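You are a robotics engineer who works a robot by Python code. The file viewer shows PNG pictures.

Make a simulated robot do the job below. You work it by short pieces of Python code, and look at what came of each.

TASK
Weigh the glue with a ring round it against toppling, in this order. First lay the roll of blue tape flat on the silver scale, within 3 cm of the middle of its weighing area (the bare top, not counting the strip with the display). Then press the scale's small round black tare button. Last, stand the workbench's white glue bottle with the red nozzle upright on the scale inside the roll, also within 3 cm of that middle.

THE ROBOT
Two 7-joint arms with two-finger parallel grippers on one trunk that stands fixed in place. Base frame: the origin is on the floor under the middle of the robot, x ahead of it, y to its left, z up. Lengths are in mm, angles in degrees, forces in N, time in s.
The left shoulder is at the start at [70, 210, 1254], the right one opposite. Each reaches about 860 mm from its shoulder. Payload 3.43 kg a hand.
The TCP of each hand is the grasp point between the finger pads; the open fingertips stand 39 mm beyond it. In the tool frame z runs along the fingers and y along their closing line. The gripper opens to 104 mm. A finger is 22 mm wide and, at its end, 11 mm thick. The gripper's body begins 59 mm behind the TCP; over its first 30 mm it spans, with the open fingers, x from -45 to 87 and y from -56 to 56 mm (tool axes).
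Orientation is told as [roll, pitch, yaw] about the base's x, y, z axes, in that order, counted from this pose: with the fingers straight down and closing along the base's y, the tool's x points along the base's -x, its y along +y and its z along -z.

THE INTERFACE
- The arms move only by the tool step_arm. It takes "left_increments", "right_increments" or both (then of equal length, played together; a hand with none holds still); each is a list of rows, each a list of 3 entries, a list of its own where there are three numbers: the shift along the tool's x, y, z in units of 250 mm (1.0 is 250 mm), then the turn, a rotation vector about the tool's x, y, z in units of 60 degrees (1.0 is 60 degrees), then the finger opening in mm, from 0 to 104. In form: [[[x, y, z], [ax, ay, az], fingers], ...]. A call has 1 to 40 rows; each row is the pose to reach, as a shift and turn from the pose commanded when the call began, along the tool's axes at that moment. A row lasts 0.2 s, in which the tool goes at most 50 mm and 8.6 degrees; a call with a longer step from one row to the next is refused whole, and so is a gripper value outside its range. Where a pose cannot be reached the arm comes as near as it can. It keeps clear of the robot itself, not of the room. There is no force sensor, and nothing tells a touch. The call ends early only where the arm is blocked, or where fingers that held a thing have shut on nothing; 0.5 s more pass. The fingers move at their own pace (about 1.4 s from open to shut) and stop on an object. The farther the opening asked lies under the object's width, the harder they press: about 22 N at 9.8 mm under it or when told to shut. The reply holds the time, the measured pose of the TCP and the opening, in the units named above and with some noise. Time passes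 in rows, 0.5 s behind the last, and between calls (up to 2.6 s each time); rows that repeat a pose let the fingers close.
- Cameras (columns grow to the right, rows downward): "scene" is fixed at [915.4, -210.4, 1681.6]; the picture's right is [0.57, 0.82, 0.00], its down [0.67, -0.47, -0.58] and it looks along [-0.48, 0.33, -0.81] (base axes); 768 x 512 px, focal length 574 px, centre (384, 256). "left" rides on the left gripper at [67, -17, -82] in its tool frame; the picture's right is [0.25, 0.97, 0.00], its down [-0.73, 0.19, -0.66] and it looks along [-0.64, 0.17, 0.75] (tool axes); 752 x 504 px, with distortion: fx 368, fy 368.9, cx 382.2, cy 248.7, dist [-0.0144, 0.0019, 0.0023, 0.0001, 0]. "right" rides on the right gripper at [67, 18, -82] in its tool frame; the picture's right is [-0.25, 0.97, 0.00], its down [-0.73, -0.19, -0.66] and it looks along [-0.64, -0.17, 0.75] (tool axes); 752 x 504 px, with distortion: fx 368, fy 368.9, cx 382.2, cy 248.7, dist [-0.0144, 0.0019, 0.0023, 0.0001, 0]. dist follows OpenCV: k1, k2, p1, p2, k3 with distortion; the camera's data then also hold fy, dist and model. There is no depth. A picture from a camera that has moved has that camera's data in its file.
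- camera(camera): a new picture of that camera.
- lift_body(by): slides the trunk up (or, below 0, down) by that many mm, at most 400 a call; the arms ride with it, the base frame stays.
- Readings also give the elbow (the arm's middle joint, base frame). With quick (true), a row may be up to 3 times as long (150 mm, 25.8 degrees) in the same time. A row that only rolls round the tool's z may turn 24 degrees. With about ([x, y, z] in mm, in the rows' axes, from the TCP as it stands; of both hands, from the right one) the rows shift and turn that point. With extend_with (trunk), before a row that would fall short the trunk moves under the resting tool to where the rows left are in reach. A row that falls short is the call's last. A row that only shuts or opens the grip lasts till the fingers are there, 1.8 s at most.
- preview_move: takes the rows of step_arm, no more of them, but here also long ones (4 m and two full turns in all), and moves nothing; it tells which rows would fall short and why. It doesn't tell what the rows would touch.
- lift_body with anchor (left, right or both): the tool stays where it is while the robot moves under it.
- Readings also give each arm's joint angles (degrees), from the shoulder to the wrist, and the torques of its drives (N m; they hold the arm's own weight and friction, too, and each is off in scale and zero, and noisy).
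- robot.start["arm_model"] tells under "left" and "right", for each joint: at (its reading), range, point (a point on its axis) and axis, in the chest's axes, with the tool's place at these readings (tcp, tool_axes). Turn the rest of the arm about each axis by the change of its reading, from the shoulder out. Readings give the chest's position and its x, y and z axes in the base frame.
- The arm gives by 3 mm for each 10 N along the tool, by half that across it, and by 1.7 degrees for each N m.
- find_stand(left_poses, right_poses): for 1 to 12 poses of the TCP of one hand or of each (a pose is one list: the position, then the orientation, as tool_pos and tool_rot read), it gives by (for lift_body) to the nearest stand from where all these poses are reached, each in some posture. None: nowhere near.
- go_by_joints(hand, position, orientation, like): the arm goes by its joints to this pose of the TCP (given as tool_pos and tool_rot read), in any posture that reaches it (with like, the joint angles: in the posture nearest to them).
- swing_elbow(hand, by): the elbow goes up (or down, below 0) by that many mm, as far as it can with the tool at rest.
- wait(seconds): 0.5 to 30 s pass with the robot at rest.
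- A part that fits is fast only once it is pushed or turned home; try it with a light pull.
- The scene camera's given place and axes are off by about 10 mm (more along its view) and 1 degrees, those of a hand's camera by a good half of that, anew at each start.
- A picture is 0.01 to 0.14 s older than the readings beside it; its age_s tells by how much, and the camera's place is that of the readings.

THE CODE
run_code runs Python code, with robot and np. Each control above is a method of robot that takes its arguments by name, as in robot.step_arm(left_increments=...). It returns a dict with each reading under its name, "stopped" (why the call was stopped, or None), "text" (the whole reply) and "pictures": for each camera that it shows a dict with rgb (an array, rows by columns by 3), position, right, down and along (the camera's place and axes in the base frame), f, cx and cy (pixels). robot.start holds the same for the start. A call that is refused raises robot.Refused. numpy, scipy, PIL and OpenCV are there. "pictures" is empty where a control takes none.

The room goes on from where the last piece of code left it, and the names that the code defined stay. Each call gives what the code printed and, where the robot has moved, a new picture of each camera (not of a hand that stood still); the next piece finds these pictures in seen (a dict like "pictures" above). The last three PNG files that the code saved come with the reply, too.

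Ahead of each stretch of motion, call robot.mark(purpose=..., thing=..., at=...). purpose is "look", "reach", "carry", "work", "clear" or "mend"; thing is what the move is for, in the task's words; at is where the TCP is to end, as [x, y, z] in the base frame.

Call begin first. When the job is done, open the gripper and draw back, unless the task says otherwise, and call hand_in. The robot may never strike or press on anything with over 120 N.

Request:
begin()

```text
The code runs in /workdir/runs/start0.
time: 0.0
left_tool_pos: [453.4, 244.6, 1199.0]
left_tool_rot: [0.0, 0.0, -0.1]
left_finger_gap: 103.9
left_joint angles: [137.8, 38.5, -116.2, 109.9, -83.7, 35.6, 154.8]
left_joint torques: [15.25, -6.39, 5.99, -4.59, -0.28, 0.23, -0.14]
left_elbow: [280.2, 409.1, 1465.0]
right_tool_pos: [423.2, -136.3, 1231.5]
right_tool_rot: [0.0, 0.1, 0.0]
right_finger_gap: 104.0
right_joint angles: [136.4, 27.2, -102.6, 112.1, -83.6, 41.2, 172.6]
right_joint torques: [14.62, -1.32, 5.65, -4.49, -0.03, -0.05, 0.03]
right_elbow: [301.5, -342.9, 1487.3]
trunk travel left (down, up): [-749.0, 191.0]
chest position: [4.9, 1.1, 1253.1]
chest axes: [[1.0, 0.0, -0.0036], [0.0, 1.0, -0.0004], [0.0036, 0.0004, 1.0]]
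at 0 s; pictures: scene, right, left
```

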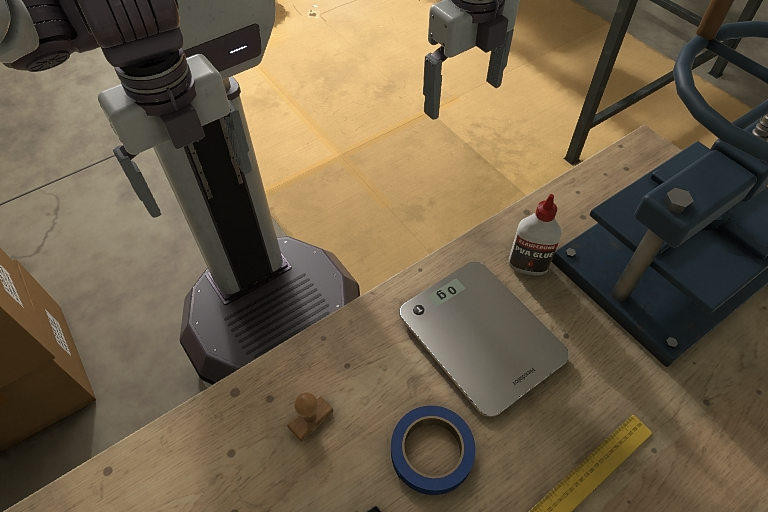

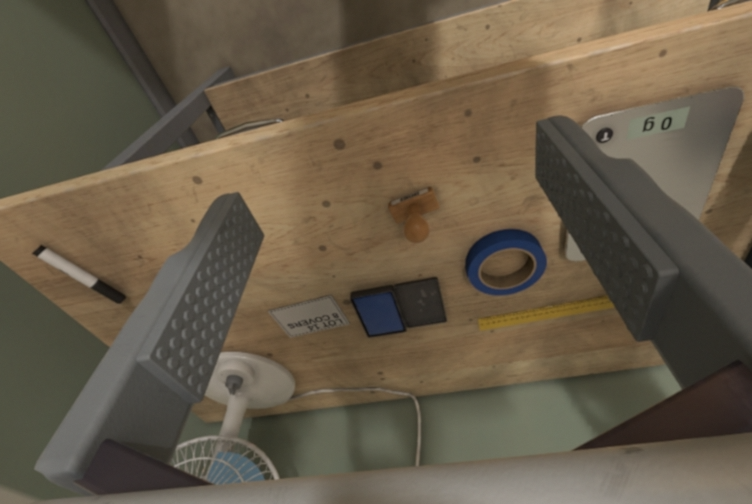

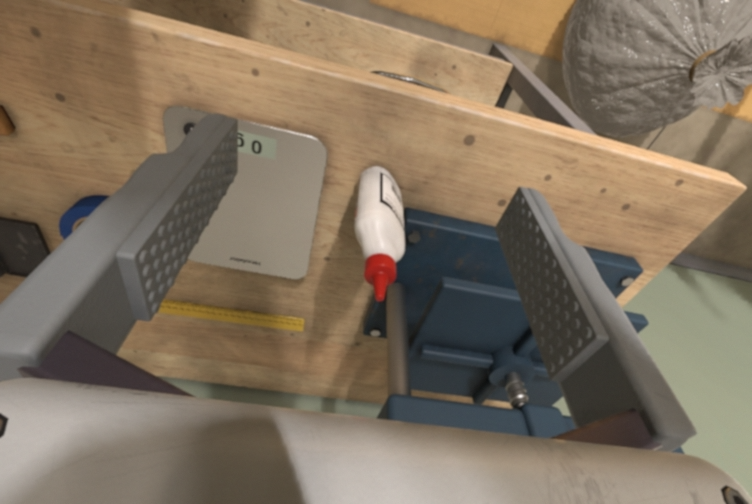

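```python
from PIL import Image
import cv2, json
st=robot.start
print(st.keys())
for k,p in st['pictures'].items():
    print(k,{a:(b if a!='rgb' else b.shape) for a,b in p.items()})
print(st['arm_model'])
P0=st['pictures']
def crop(p,box,name,s=4):
    im=Image.fromarray(p['rgb']).crop(box); im=im.resize((im.width*s,im.height*s),Image.BICUBIC); im.save(name)
crop(P0['scene'],(370,170,640,510),'a.png',4)
crop(P0['left'],(140,80,440,320),'b.png',4)
crop(P0['right'],(440,60,752,320),'c.png',4)
```

```text
dict_keys(['stopped', 'text', 'time', 'left_tool_pos', 'left_tool_rot', 'left_finger_gap', 'left_joint angles', 'left_joint torques', 'left_elbow', 'right_tool_pos', 'right_tool_rot', 'right_finger_gap', 'right_joint angles', 'right_joint torques', 'right_elbow', 'trunk travel left (down, up)', 'chest position', 'chest axes', 'pictures', 'arm_model'])
scene {'position': array([ 915.4, -210.4, 1681.6]), 'right': array([0.5745, 0.8185, 0.    ]), 'down': array([ 0.666 , -0.4674, -0.5813]), 'along': array([-0.4758,  0.3339, -0.8137]), 'f': 573.6, 'cx': 384.0, 'cy': 256.0, 'age_s': 0.11, 'rgb': (512, 768, 3)}
right {'position': array([ 358. , -119.2, 1313.6]), 'right': array([2.534e-01, 9.674e-01, 9.000e-04]), 'down': array([ 0.7298, -0.1918,  0.6563]), 'along': array([ 0.6351, -0.1657, -0.7545]), 'f': 368.0, 'cx': 382.2, 'cy': 248.7, 'fy': 368.9, 'dist': array([-0.0144,  0.0019,  0.0023,  0.0001,  0.    ]), 'model': 'radial', 'age_s': 0.075, 'rgb': (504, 752, 3)}
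left {'position': array([ 385.5,  228.1, 1280.7]), 'right': array([-0.2518,  0.9678, -0.0014]), 'down': array([0.7296, 0.1908, 0.6568]), 'along': array([ 0.636 ,  0.1643, -0.754 ]), 'f': 368.0, 'cx': 382.2, 'cy': 248.7, 'fy': 368.9, 'dist': array([-0.0144,  0.0019,  0.0023,  0.0001,  0.    ]), 'model': 'radial', 'age_s': 0.076, 'rgb': (504, 752, 3)}
{'left': {'at': [137.77, 38.51, -116.24, 109.92, -83.71, 35.62, 154.78], 'range': [[-66.0, 170.0], [-23.0, 147.0], [-147.0, 147.0], [2.0, 144.0], [-84.0, 84.0], [-115.0, 115.0], [-172.0, 172.0]], 'point': [[65.5, 138.3, 0.5], [65.5, 209.0, 0.6], [121.3, 275.3, 62.5], [272.8, 408.7, 210.7], [402.5, 224.6, 209.2], [442.8, 243.5, 147.9], [443.1, 243.5, 92.9]], 'axis': [[0.0, -1.0, -0.0004], [-0.7429, -0.0003, 0.6694], [-0.5238, -0.6224, -0.5816], [0.4821, 0.3463, -0.8048], [-0.7317, -0.3461, -0.5872], [-0.4261, 0.9047, -0.0022], [-0.0063, -0.0005, 1.0]], 'slides': [False, False, False, False, False, False, False], 'tcp': [444.0, 243.6, -51.6], 'tool_axes': [[-1.0, 0.0, -0.0063], [0.0, 1.0, 0.0005], [0.0063, 0.0005, -1.0]]}, 'right': {'at': [136.36, 27.25, -102.64, 112.1, -83.62, 41.2, 172.57], 'range': [[-66.0, 170.0], [-23.0, 147.0], [-147.0, 147.0], [2.0, 144.0], [-84.0, 84.0], [-115.0, 115.0], [-172.0, 172.0]], 'point': [[65.5, -139.4, 0.4], [65.5, -210.1, 0.4], [130.6, -258.9, 69.1], [296.7, -346.5, 234.9], [364.2, -131.7, 236.8], [414.0, -138.1, 180.2], [414.4, -138.0, 125.2]], 'axis': [[0.0, -1.0, -0.0004], [0.7262, 0.0003, -0.6875], [0.6112, -0.4581, 0.6454], [-0.6397, 0.1942, 0.7437], [0.7417, -0.0981, 0.6635], [0.1295, 0.9916, 0.0019], [0.0067, 0.001, -1.0]], 'slides': [False, False, False, False, False, False, False], 'tcp': [415.4, -137.9, -19.3], 'tool_axes': [[-1.0, 0.0001, -0.0067], [0.0001, 1.0, 0.001], [0.0067, 0.001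, -1.0]]}}
at 0 s; pictures: a.png, b.png, c.png
```

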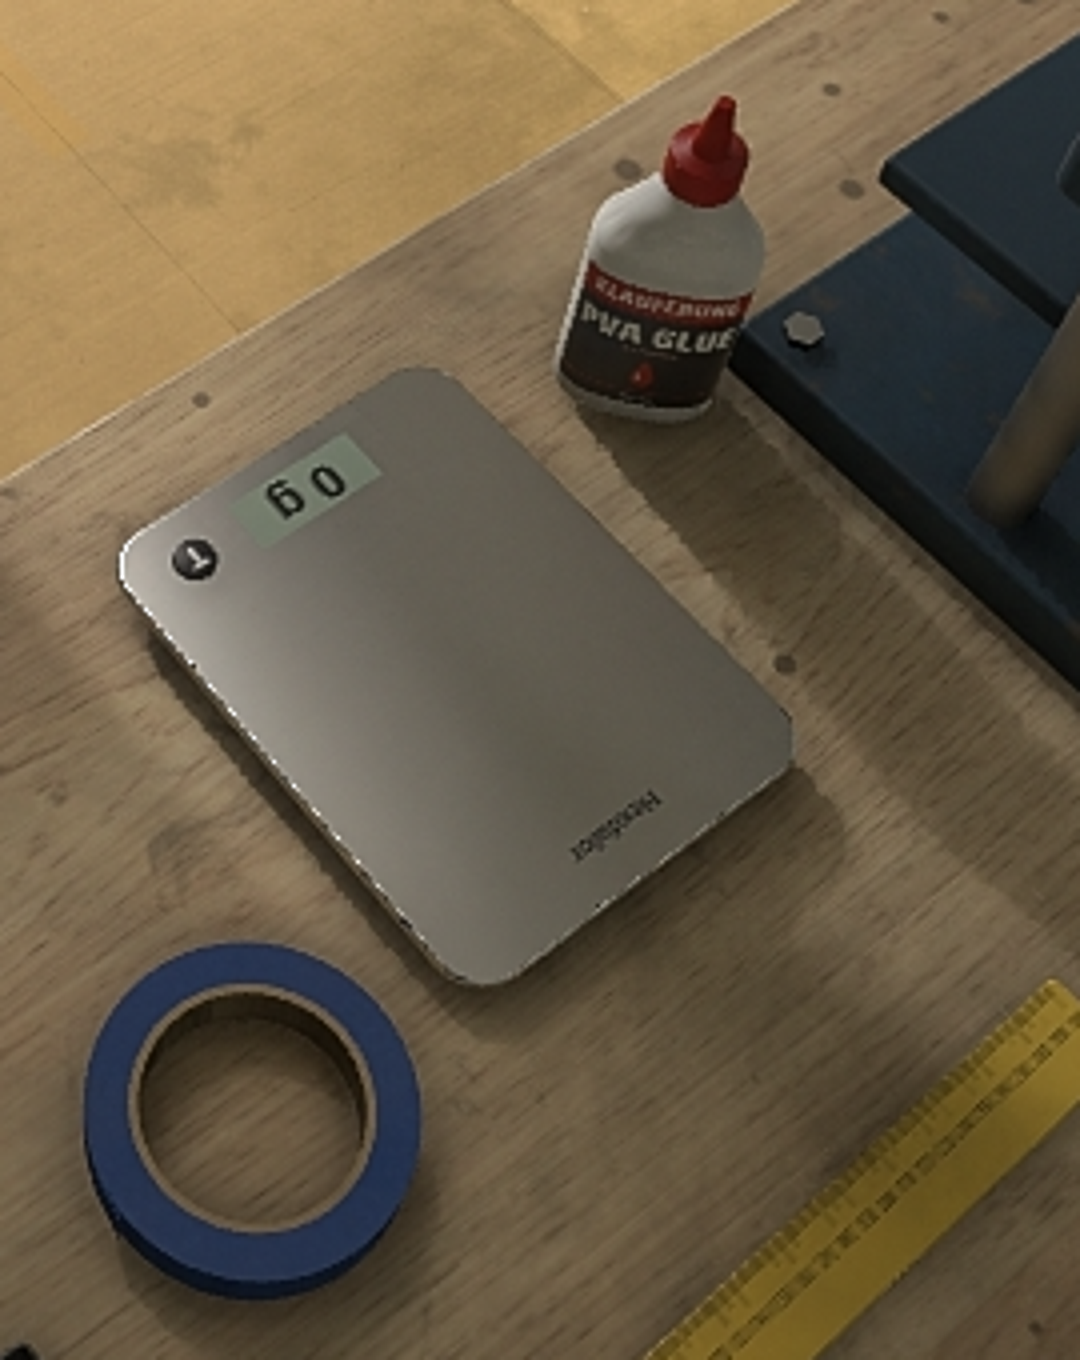

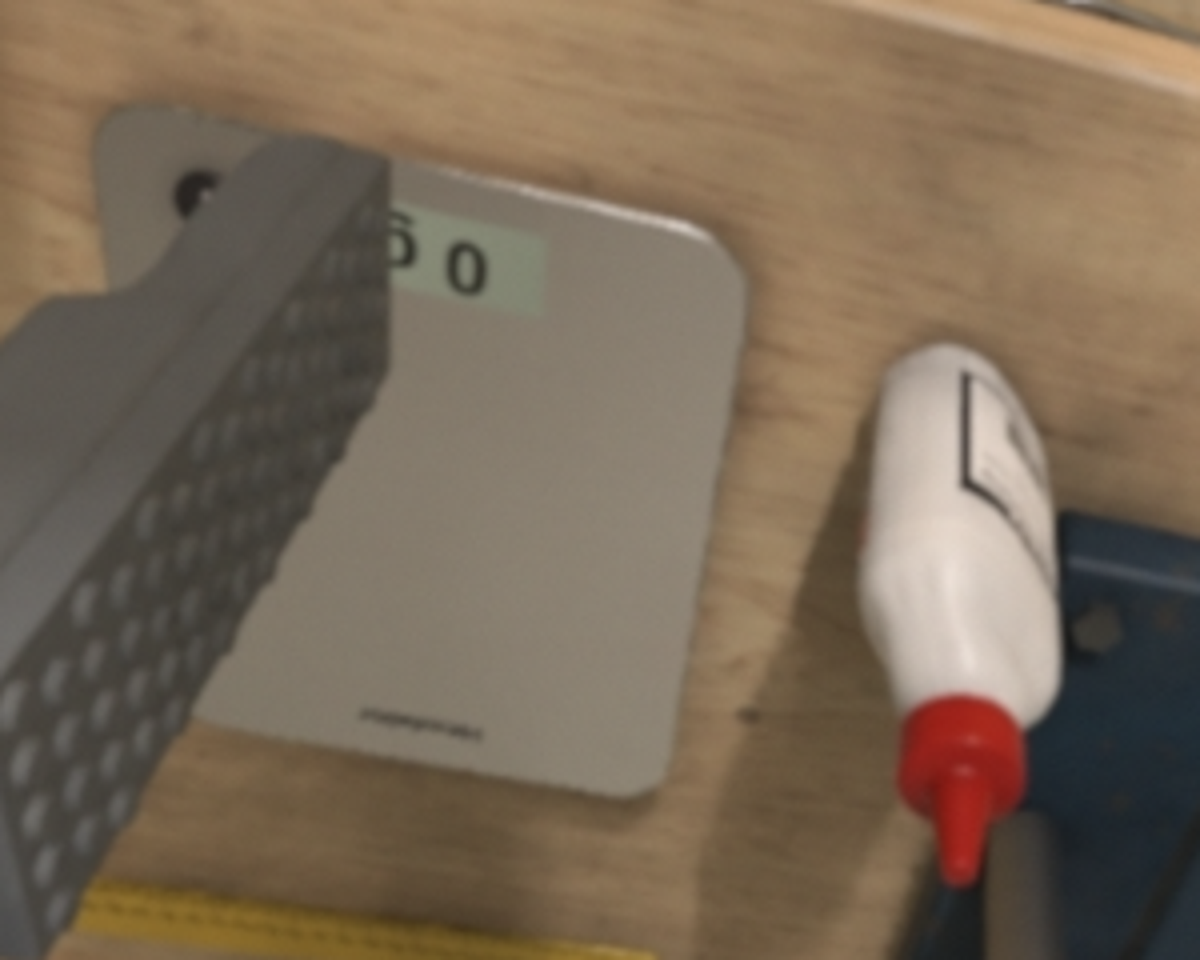

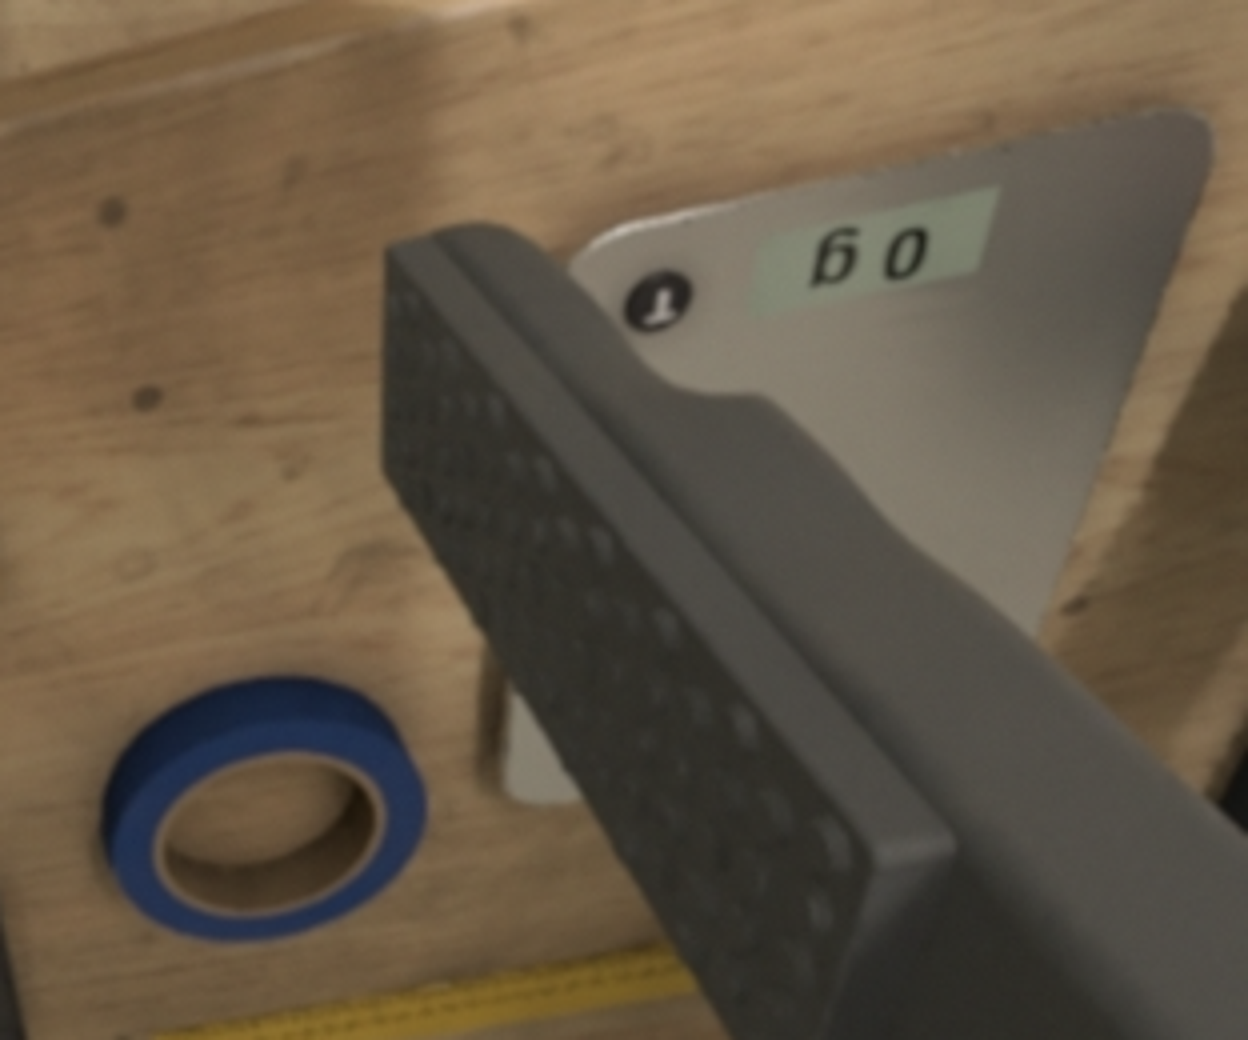

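```python
from scipy.spatial.transform import Rotation as Rot
from scipy.optimize import least_squares
def Kd(p):
    K=np.array([[p['f'],0,p['cx']],[0,p.get('fy',p['f']),p['cy']],[0,0,1.]]); d=np.array(p.get('dist',np.zeros(5)),float); return K,d
def Rc(p):
    M=np.array([p['right'],p['down'],p['along']],float).T
    u,s,vt=np.linalg.svd(M); return u@vt
def ray(p,uv):
    K,d=Kd(p); n=cv2.undistortPoints(np.array([[uv]],float),K,d)[0,0]
    v=Rc(p)@np.array([n[0],n[1],1.]); return np.array(p['position'],float),v/np.linalg.norm(v)
def proj(p,X):
    K,d=Kd(p); X=np.atleast_2d(np.array(X,float)); Xc=(X-np.array(p['position']))@Rc(p)
    return cv2.projectPoints(Xc,np.zeros(3),np.zeros(3),K,d)[0][:,0,:]
def onz(p,uv,z):
    o,v=ray(p,uv); return o+v*(z-o[2])/v[2]
def tri(obs):
    A=np.zeros((3,3));b=np.zeros(3)
    for p,uv in obs:
        o,v=ray(p,uv);M=np.eye(3)-np.outer(v,v);A+=M;b+=M@o
    X=np.linalg.solve(A,b)
    return X,[np.round(proj(p,X)[0]-np.array(uv),1) for p,uv in obs]
np.set_printoptions(precision=1,suppress=True)
S,L,R=P0['scene'],P0['left'],P0['right']
fs=lambda x,y:(370+x/4-.5,170+y/4-.5)
fl=lambda x,y:(140+x/4-.5,80+y/4-.5)
fr=lambda x,y:(440+x/4-.5,60+y/4-.5)
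print('button',tri([(S,fs(194,560)),(R,fr(658,301))]),tri([(S,fs(194,560)),(R,fr(658,301)),(L,fl(204,198))]))
print('zero',tri([(S,fs(329,482)),(R,fr(906,254)),(L,fl(466,268))]))
print('dispc1',tri([(S,fs(346,432)),(R,fr(1000,185)),(L,fl(548,235))]))
print('dispc2',tri([(S,fs(383,472)),(R,fr(978,270)),(L,fl(542,318))]))
print('knot',tri([(S,fs(785,663)),(R,fr(1075,604)),(L,fl(749,715))]))
print('tip',tri([(S,fs(726,102)),(L,fl(960,872))]))
crop(S,(0,250,400,512),'a.png',3)
crop(R,(160,90,560,350),'b.png',3)
crop(S,(468,0,768,260),'c.png',4)
```

```text
button (array([585.7,  80.5, 925.3]), [array([-1.9,  2. ]), array([ 4.3, -0.5])]) (array([583.8,  79.9, 924.3]), [array([-3. ,  1.6]), array([ 3.6, -2.3]), array([1.4, 3.6])])
zero (array([586.6, 144.4, 923.9]), [array([-2.4,  1.8]), array([ 3.8, -2.3]), array([0.8, 3. ])])
dispc1 (array([572.3, 164.6, 923.7]), [array([-2.4,  1.8]), array([ 4. , -2.5]), array([0.9, 3.2])])
dispc2 (array([595.8, 164.5, 924.5]), [array([-2.1,  1.9]), array([ 4. , -2.5]), array([0.5, 2.8])])
knot (array([741.9, 240.9, 907.3]), [array([-2.6,  2.9]), array([ 4.2, -2.4]), array([0.1, 2.9])])
tip (array([ 610.8,  285.9, 1077.9]), [array([-1.6,  0.9]), array([2.1, 2.1])])
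at 0 s; pictures: a.png, b.png, c.png
```

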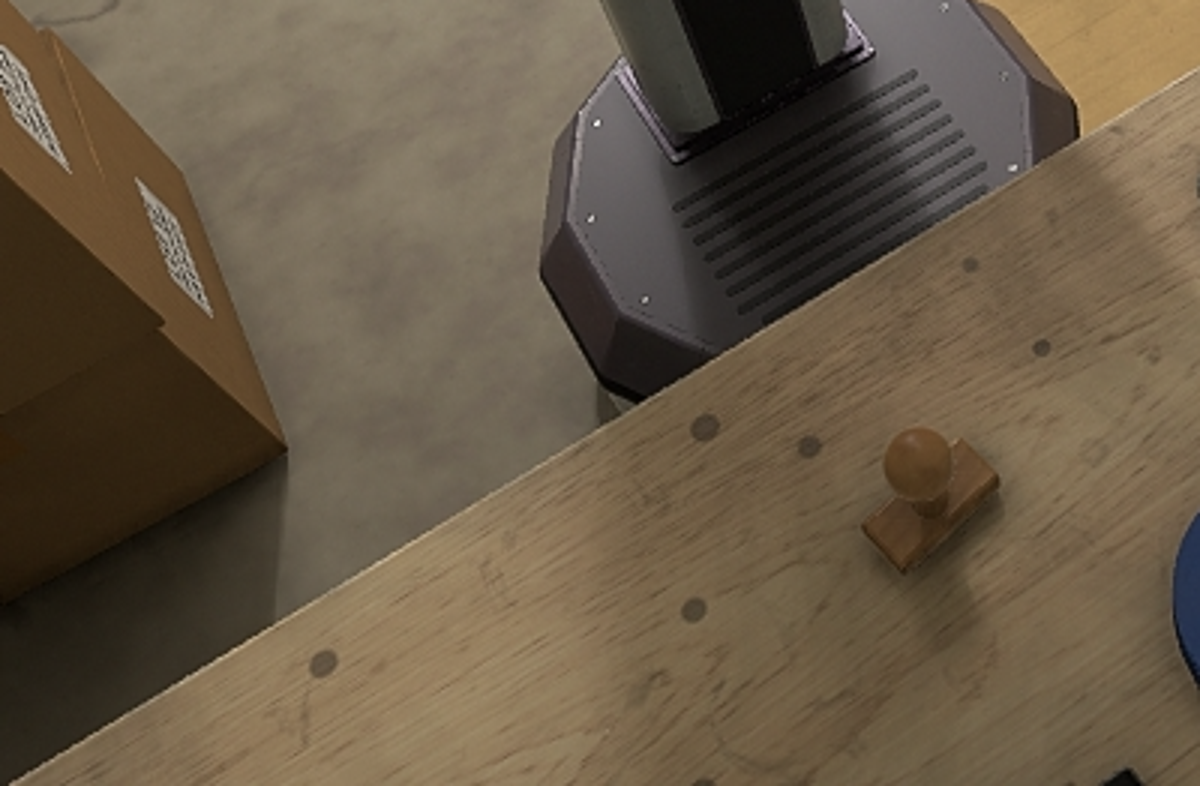

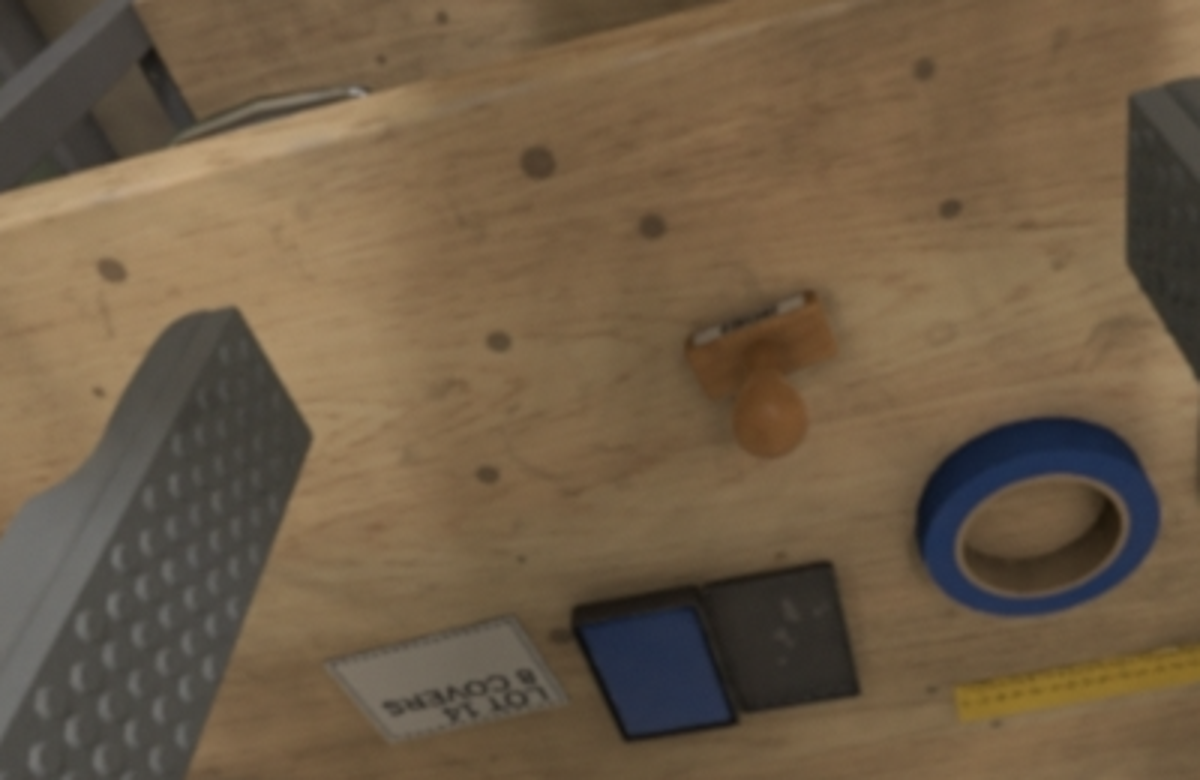

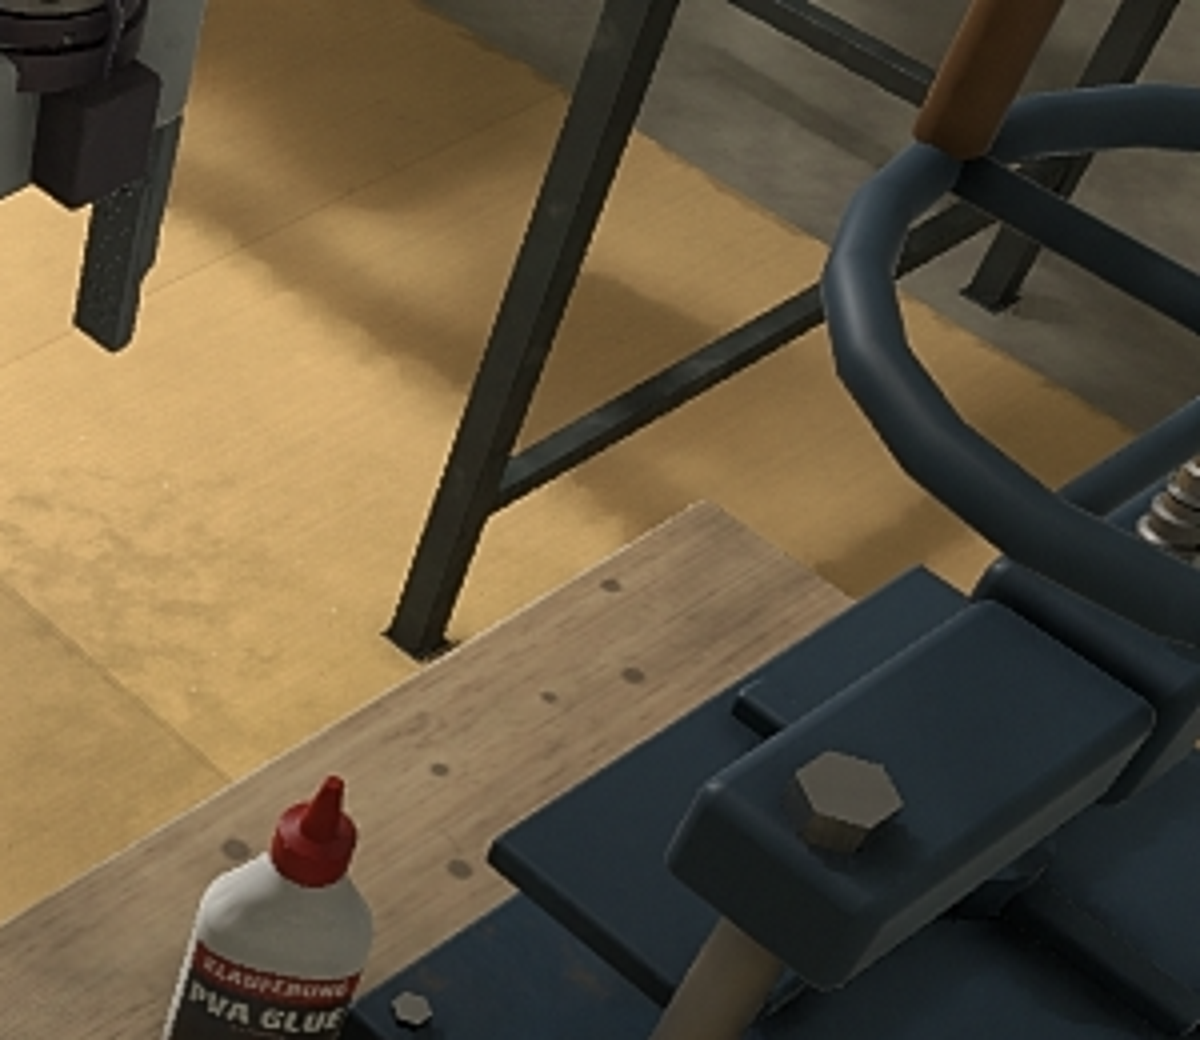

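```python
crop(L,(400,90,752,430),'a.png',3)
crop(L,(0,0,400,350),'b.png',3)
crop(S,(80,0,540,240),'c.png',3)
```

```text
at 0 s; pictures: a.png, b.png, c.png
```

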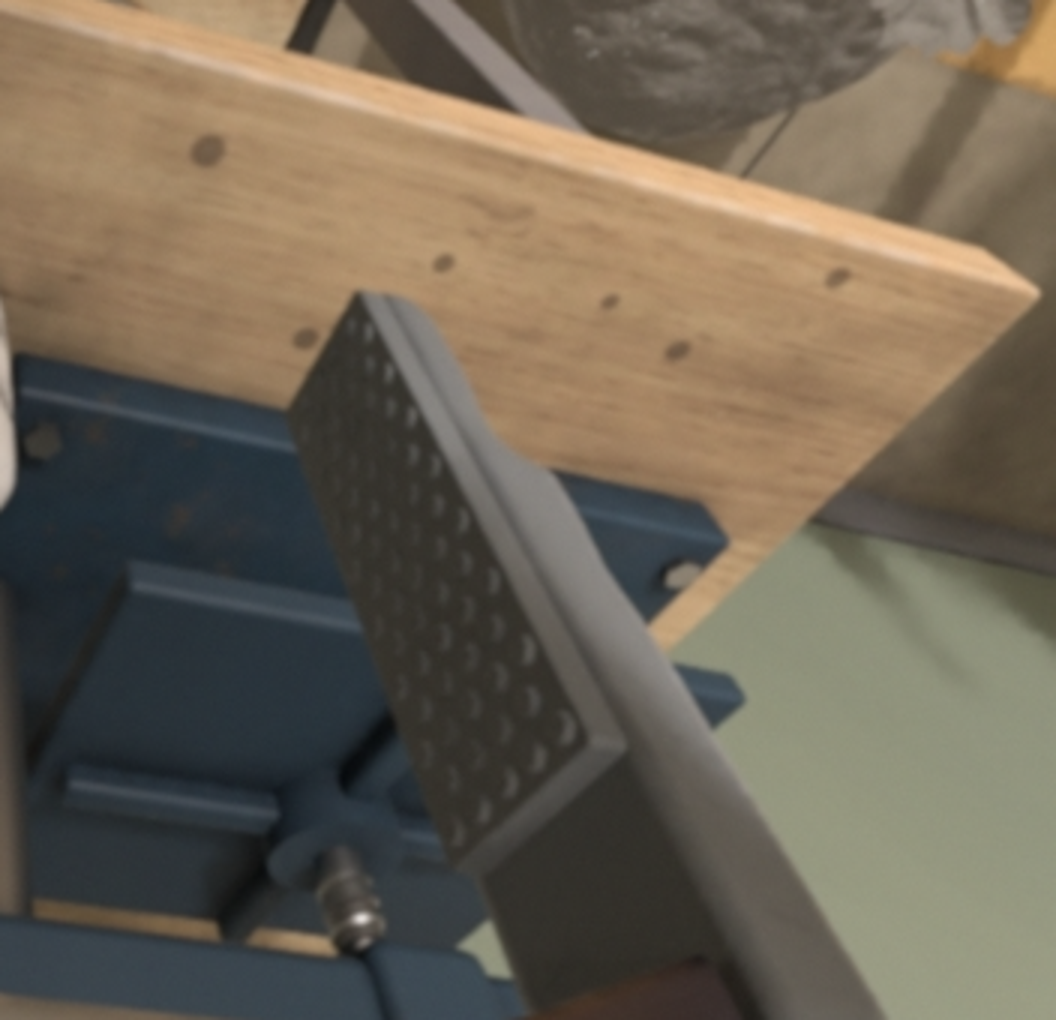

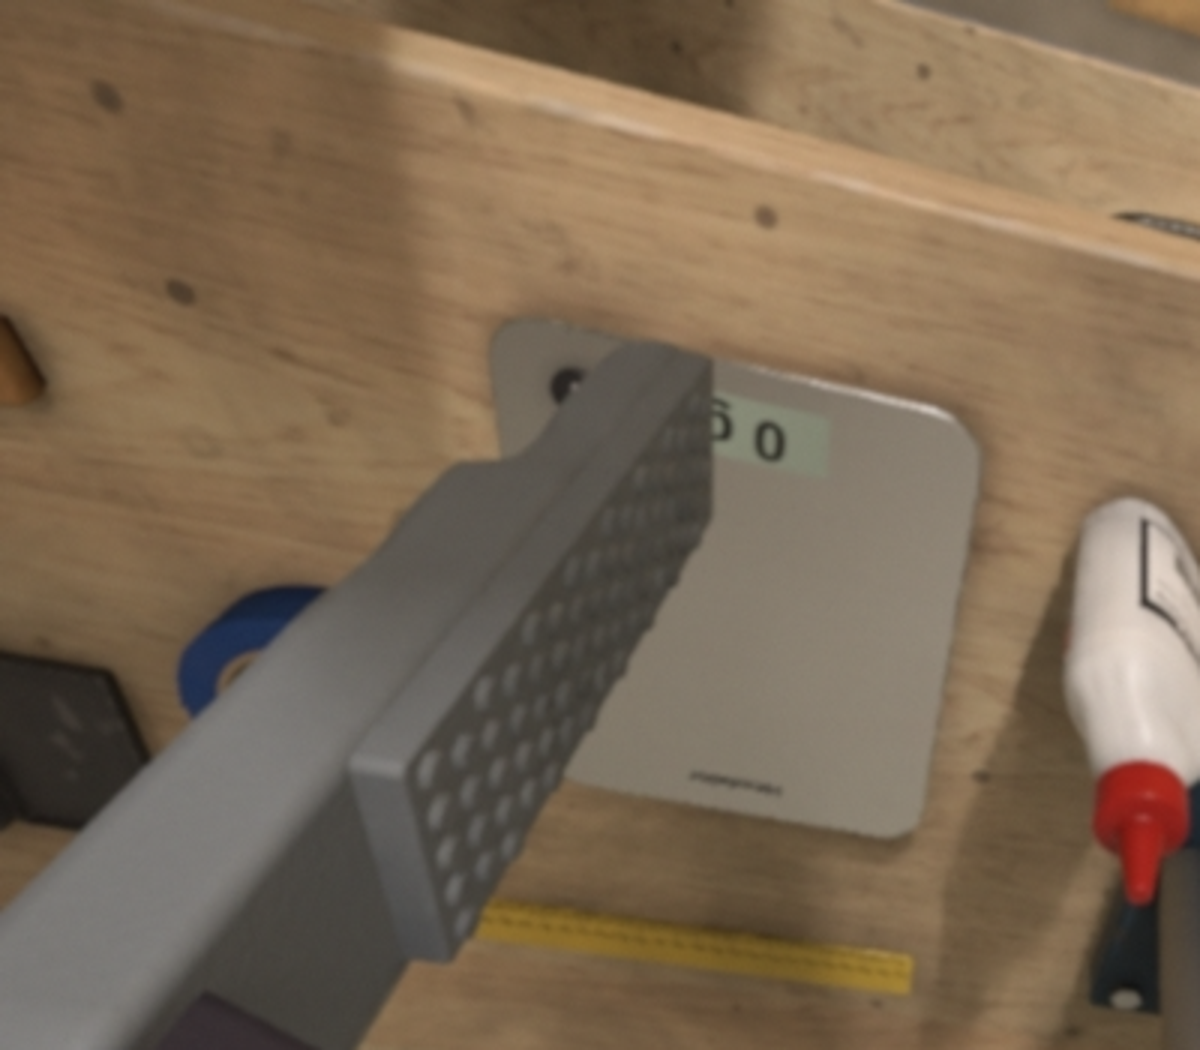

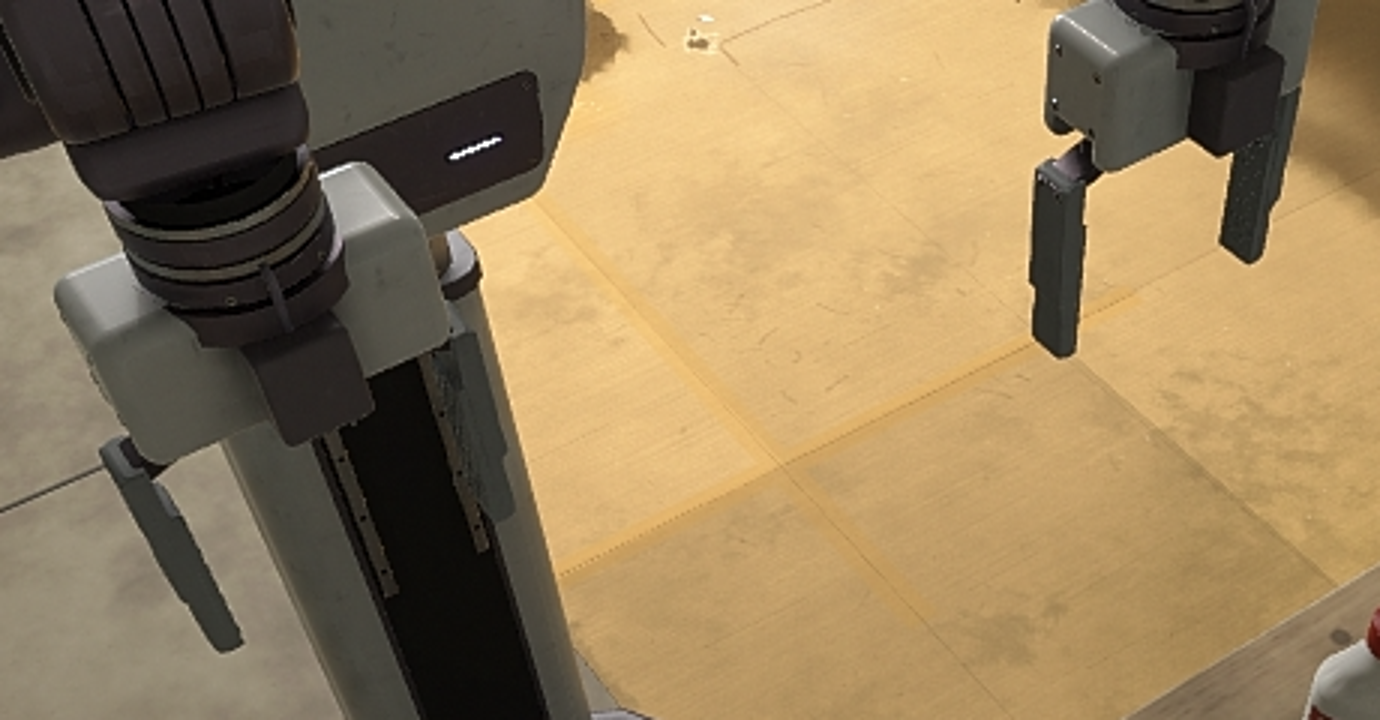

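```python
R0=np.diag([-1.,1,-1])
def toolR(rpy): return Rot.from_euler('xyz',rpy,degrees=True).as_matrix()@R0
def rpyof(M): return Rot.from_matrix(M@R0.T).as_euler('xyz',degrees=True)
for h,p in (('left',L),('right',R)):
    T=np.array(st[h+'_tool_pos']);M=toolR(st[h+'_tool_rot'])
    pts=[T+M@np.array([a,b,39.]) for b in (-52,52) for a in (11,-11)]
    print(h,proj(p,pts).tolist(), '\n scene', ((proj(S,pts)+.5-[80,0])*3).round().tolist())
    print(' cam in tool',M.T@(p['position']-T))
c3=lambda x0,y0:(lambda x,y:(x0+x/3-.5,y0+y/3-.5))
c4=lambda x0,y0:(lambda x,y:(x0+x/4-.5,y0+y/4-.5))
sa=c3(0,250); rb=c3(160,90); sc=c4(468,0); la=c3(400,90); lb=c3(0,0)
print('L meas',lb(711,361),lb(711,520),la(358,293),la(288,410))
print('R meas',rb(236,308),rb(313,436),fr(388,248),fr(384,467))
```

```text
left [[236.04264301596737, 114.10620747983046], [235.78359423714681, 171.30091564099126], [520.2786937003905, 183.45642717644895], [494.3823648382209, 228.03667152857173]] 
 scene [[1041.0, 330.0], [1071.0, 357.0], [1215.0, 247.0], [1246.0, 271.0]]
 cam in tool [ 67.9 -16.6 -81.7]
right [[239.9155048579278, 177.28604741086173], [266.40790903860056, 222.76809666051707], [526.6756385247083, 106.32735284474188], [527.0982710215598, 164.85748015955494]] 
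 scene [[190.0, 606.0], [213.0, 643.0], [443.0, 491.0], [468.0, 525.0]]
 cam in tool [ 65.3  17.1 -82. ]
L meas (236.5, 119.83333333333333) (236.5, 172.83333333333334) (518.8333333333334, 187.16666666666669) (495.5, 226.16666666666666)
R meas (238.16666666666669, 192.16666666666669) (263.8333333333333, 234.83333333333334) (536.5, 121.5) (535.5, 176.25)
at 0 s; pictures: none, as the robot has not moved
```

```python
MOUNT={'left':np.array([67,-17,-82.]),'right':np.array([67,18,-82.])}
AX={'left':np.array([[0.25,0.97,0],[-0.73,0.19,-0.66],[-0.64,0.17,0.75]]).T,'right':np.array([[-0.25,0.97,0],[-0.73,-0.19,-0.66],[-0.64,-0.17,0.75]]).T}
views={'S':('scene',S),'L':('left',L),'R':('right',R)}
def corr(p,d):
    q=dict(p);M=Rc(p);q['position']=np.array(p['position'])+M@d[:3]
    M2=M@Rot.from_rotvec(np.radians(d[3:6])).as_matrix()
    q['right'],q['down'],q['along']=M2.T;return q
obs={ # name:(plane,{view:uv})
'button':('b',{'S':fs(194,560),'R':fr(658,301)}),
'zero':('s',{'S':fs(329,482),'R':fr(906,254),'L':fl(466,268)}),
'd1':('s',{'S':fs(346,432),'R':fr(1000,185),'L':fl(548,235)}),
'd2':('s',{'S':fs(383,472),'R':fr(978,270),'L':fl(542,318)}),
'logo':('s',{'S':fs(617,826),'L':fl(421,724)}),
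'k0':('t',{'S':fs(785,663),'R':fr(1075,604),'L':fl(749,715)}),
'tip':(None,{'S':fs(726,102),'L':fl(960,872)}),
'k1':('t',{'S':sa(970,264),'R':rb(924,69),'L':lb(107,96)}),
'k2':('t',{'S':sa(1042,348),'R':rb(950,209),'L':lb(180,291)}),
'k3':('t',{'S':sa(705,428),'R':rb(538,162)}),
'k4':('t',{'S':sa(809,447),'R':rb(652,226)}),
'k5':('t',{'S':sa(694,610),'R':rb(498,342)}),
'k6':('t',{'S':sa(323,663),'R':rb(112,270)}),
'k7':('t',{'S':fs(201,400),'L':lb(766,216),'R':(662.5,52.5)}),
'k8':('t',{'S':sc(236,849),'L':la(207,151)}),
'k9':('t',{'S':sc(439,770),'L':la(443,263)}),
'k10':('t',{'S':sc(459,869),'L':la(305,339)}),
'k11':('t',{'S':sc(548,697),'L':la(610,302)}),
'k12':('t',{'S':sc(633,676),'L':la(678,351)}),
'k13':('t',{'S':sc(610,585),'L':la(838,277)}),
'bolt':(None,{'S':fs(803,327),'L':fl(1099,632)}),
}
fing={'L':('left',st,[lb(711,361),lb(711,520),la(358,293),la(288,410)]),'R':('right',st,[rb(236,308),rb(313,436),fr(388,248),fr(384,467)])}
def BA(verbose=True):
    names=list(obs)
    x0=np.r_[np.zeros(18),907,924,925,10,38,np.concatenate([tri([(views[v][1],uv) for v,uv in obs[n][1].items()])[0] for n in names]),np.zeros(6*len(views))]
    ci={'scene':0,'left':6,'right':12}
    def cams(x): return {v:corr(p,x[ci[c]:ci[c]+6]+x[23+3*len(names)+6*i:][:6]) for i,(v,(c,p)) in enumerate(views.items())}
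    def res(x,show=False):
        C=cams(x);r=[]
        r+=list(x[0:6]/[7,7,12,.7,.7,.7])+list(x[6:12]/[4,4,5,.45,.45,.45])+list(x[12:18]/[4,4,5,.45,.45,.45])
        r+=list((x[23+3*len(names):].reshape(-1,6)/[.6,.6,.6,.08,.08,.08]).ravel())
        for i,n in enumerate(names):
            X=x[23+3*i:26+3*i];pl,o=obs[n]
            if pl: r.append((X[2]-x[18+'tsb'.index(pl)])/.2)
            for v,uv in o.items():
                e=proj(C[v],X)[0]-uv;r+=list(e/.5)
                if show and np.abs(e).max()>1: print(n,v,e)
        r+=[(x[21]-10)/1.5,(x[22]-38.5)/1.,(x[20]-x[19]-1)/2]
        for v,(h,rd,uvs) in fing.items():
            p=views[v][1];M=toolR(rd[h+'_tool_rot']);T=p['position']-M@MOUNT[h];g=rd[h+'_finger_gap']/2
            pts=[T+M@np.array([a*x[21],b*g,x[22]]) for b in (-1,1) for a in (1,-1)]
            e=proj(corr(p,x[ci[h]:ci[h]+6]),pts)-np.array(uvs);r+=list(e.ravel()/1.5)
            if show:print(v,'fing',e.ravel())
        return np.array(r)
    s=least_squares(res,x0,loss='soft_l1',f_scale=2)
    x=s.x;res(x,verbose)
    sd=np.sqrt(np.diag(np.linalg.inv(s.jac.T@s.jac)))
    with np.printoptions(precision=2):
        print('cost',s.cost,'\n',x[:18].reshape(3,6),x[18:23],'sd',sd[18:26])
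    return {c:x[i:i+6] for c,i in ci.items()},cams(x),{n:x[23+3*i:26+3*i] for i,n in enumerate(names)},x[18:21]
D,C,PT,Z=BA()
print(PT)
```

```text
L fing [ 0.2 -0.4  0.1 -1.3  0.1  0.  -0.3  1.8]
R fing [ 0.3  0.  -0.2 -0.3 -0.3  0.2 -0.1  0.1]
cost 7.346919303771976 
 [[ -6.6    4.77 -14.08  -0.09  -0.05   0.66]
 [  0.78  -1.3   -1.29  -0.15  -0.11   0.05]
 [ -2.08  -3.48   5.61   0.17   0.27  -0.13]] [898.51 916.84 917.64  10.12  38.22] sd [2.39 2.29 2.46 0.22 0.97 1.76 1.01 2.46]
{'button': array([584.3,  76.4, 917.6]), 'zero': array([586.9, 141.5, 916.8]), 'd1': array([572.4, 161.8, 916.8]), 'd2': array([596.5, 162. , 916.9]), 'logo': array([760.2, 132.2, 916.8]), 'k0': array([745.1, 239.8, 898.5]), 'tip': array([ 613.9,  284.8, 1072.8]), 'k1': array([530.2, -65.7, 898.5]), 'k2': array([590.2, -61.4, 898.5]), 'k3': array([ 529.5, -216.8,  898.5]), 'k4': array([ 567.6, -180.5,  898.5]), 'k5': array([ 605.2, -260.9,  898.5]), 'k6': array([ 529.5, -406.3,  898.5]), 'k7': array([516.8, 133.1, 898.5]), 'k8': array([530.2, 363.2, 898.5]), 'k9': array([550. , 471.7, 898.5]), 'k10': array([596.5, 435.3, 898.5]), 'k11': array([548.4, 546.8, 898.5]), 'k12': array([562. , 589.8, 898.5]), 'k13': array([514.7, 628.1, 898.5]), 'bolt': array([650. , 336.4, 934.6])}
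at 0 s; pictures: none, as the robot has not moved
```

```python
def ortho(p,x0,x1,y0,y1,z,s=4,grid=20):
    # image: up=+x, left=+y
    xs=x1-(np.arange(int((x1-x0)*s))+.5)/s; ys=y1-(np.arange(int((y1-y0)*s))+.5)/s
    X,Y=np.meshgrid(xs,ys,indexing='ij');P=np.stack([X,Y,np.full_like(X,z)],-1).reshape(-1,3)
    K,d=Kd(p);Xc=(P-p['position'])@Rc(p);a=Xc[:,0]/Xc[:,2];b=Xc[:,1]/Xc[:,2];r2=a*a+b*b
    k=1+d[0]*r2+d[1]*r2*r2;u=a*k+2*d[2]*a*b+d[3]*(r2+2*a*a);v=b*k+d[2]*(r2+2*b*b)+2*d[3]*a*b
    im=cv2.remap(p['rgb'],(u*K[0,0]+K[0,2]).reshape(X.shape).astype('f4'),(v*K[1,1]+K[1,2]).reshape(X.shape).astype('f4'),cv2.INTER_CUBIC)
    if grid:
        ov=im.copy()
        for x in range(int(np.ceil(x0/grid))*grid,int(x1),grid):
            r=int((x1-x)*s);cv2.line(ov,(0,r),(im.shape[1],r),(0,255,255),1);cv2.putText(im,str(x),(2,r-2),0,.45,(255,255,0),1);cv2.putText(ov,str(x),(2,r-2),0,.45,(255,255,0),1)
        for y in range(int(np.ceil(y0/grid))*grid,int(y1),grid):
            c=int((y1-y)*s);cv2.line(ov,(c,0),(c,im.shape[0]),(0,255,255),1);cv2.putText(im,str(y),(c+2,12),0,.45,(255,255,0),1);cv2.putText(ov,str(y),(c+2,12),0,.45,(255,255,0),1)
        im=cv2.addWeighted(im,.75,ov,.25,0)
    return im
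Image.fromarray(ortho(C['S'],540,810,30,330,916.8)).save('a.png')
Image.fromarray(ortho(C['L'],540,810,30,330,916.8)).save('b.png')
# tape circles
inS=[fs(*q) for q in [(128,1105),(376,1112),(252,984),(252,1233)]]
inR=[fr(*q) for q in [(155,850),(385,815),(290,752),(245,917)]]
for z in (918,922,926,930):
    a=np.array([onz(C['S'],u,z) for u in inS]);b=np.array([onz(C['R'],u,z) for u in inR])
    def fit(a):
        s=least_squares(lambda q:np.hypot(a[:,0]-q[0],a[:,1]-q[1])-q[2],[*a.mean(0)[:2],40]);return s.x
    print(z,fit(a),fit(b))
Image.fromarray(np.hstack([ortho(C['S'],690,840,-100,50,923),ortho(C['R'],690,840,-100,50,923)])).save('c.png')
```

```text
918 [762.1 -36.1  41.4] [768.7 -36.2  41.7]
922 [762.9 -37.1  41.1] [764.5 -37.1  41.3]
926 [763.7 -38.1  40.9] [760.3 -38.   40.8]
930 [764.5 -39.   40.7] [756.1 -38.8  40.4]
at 0 s; pictures: a.png, b.png, c.png
```

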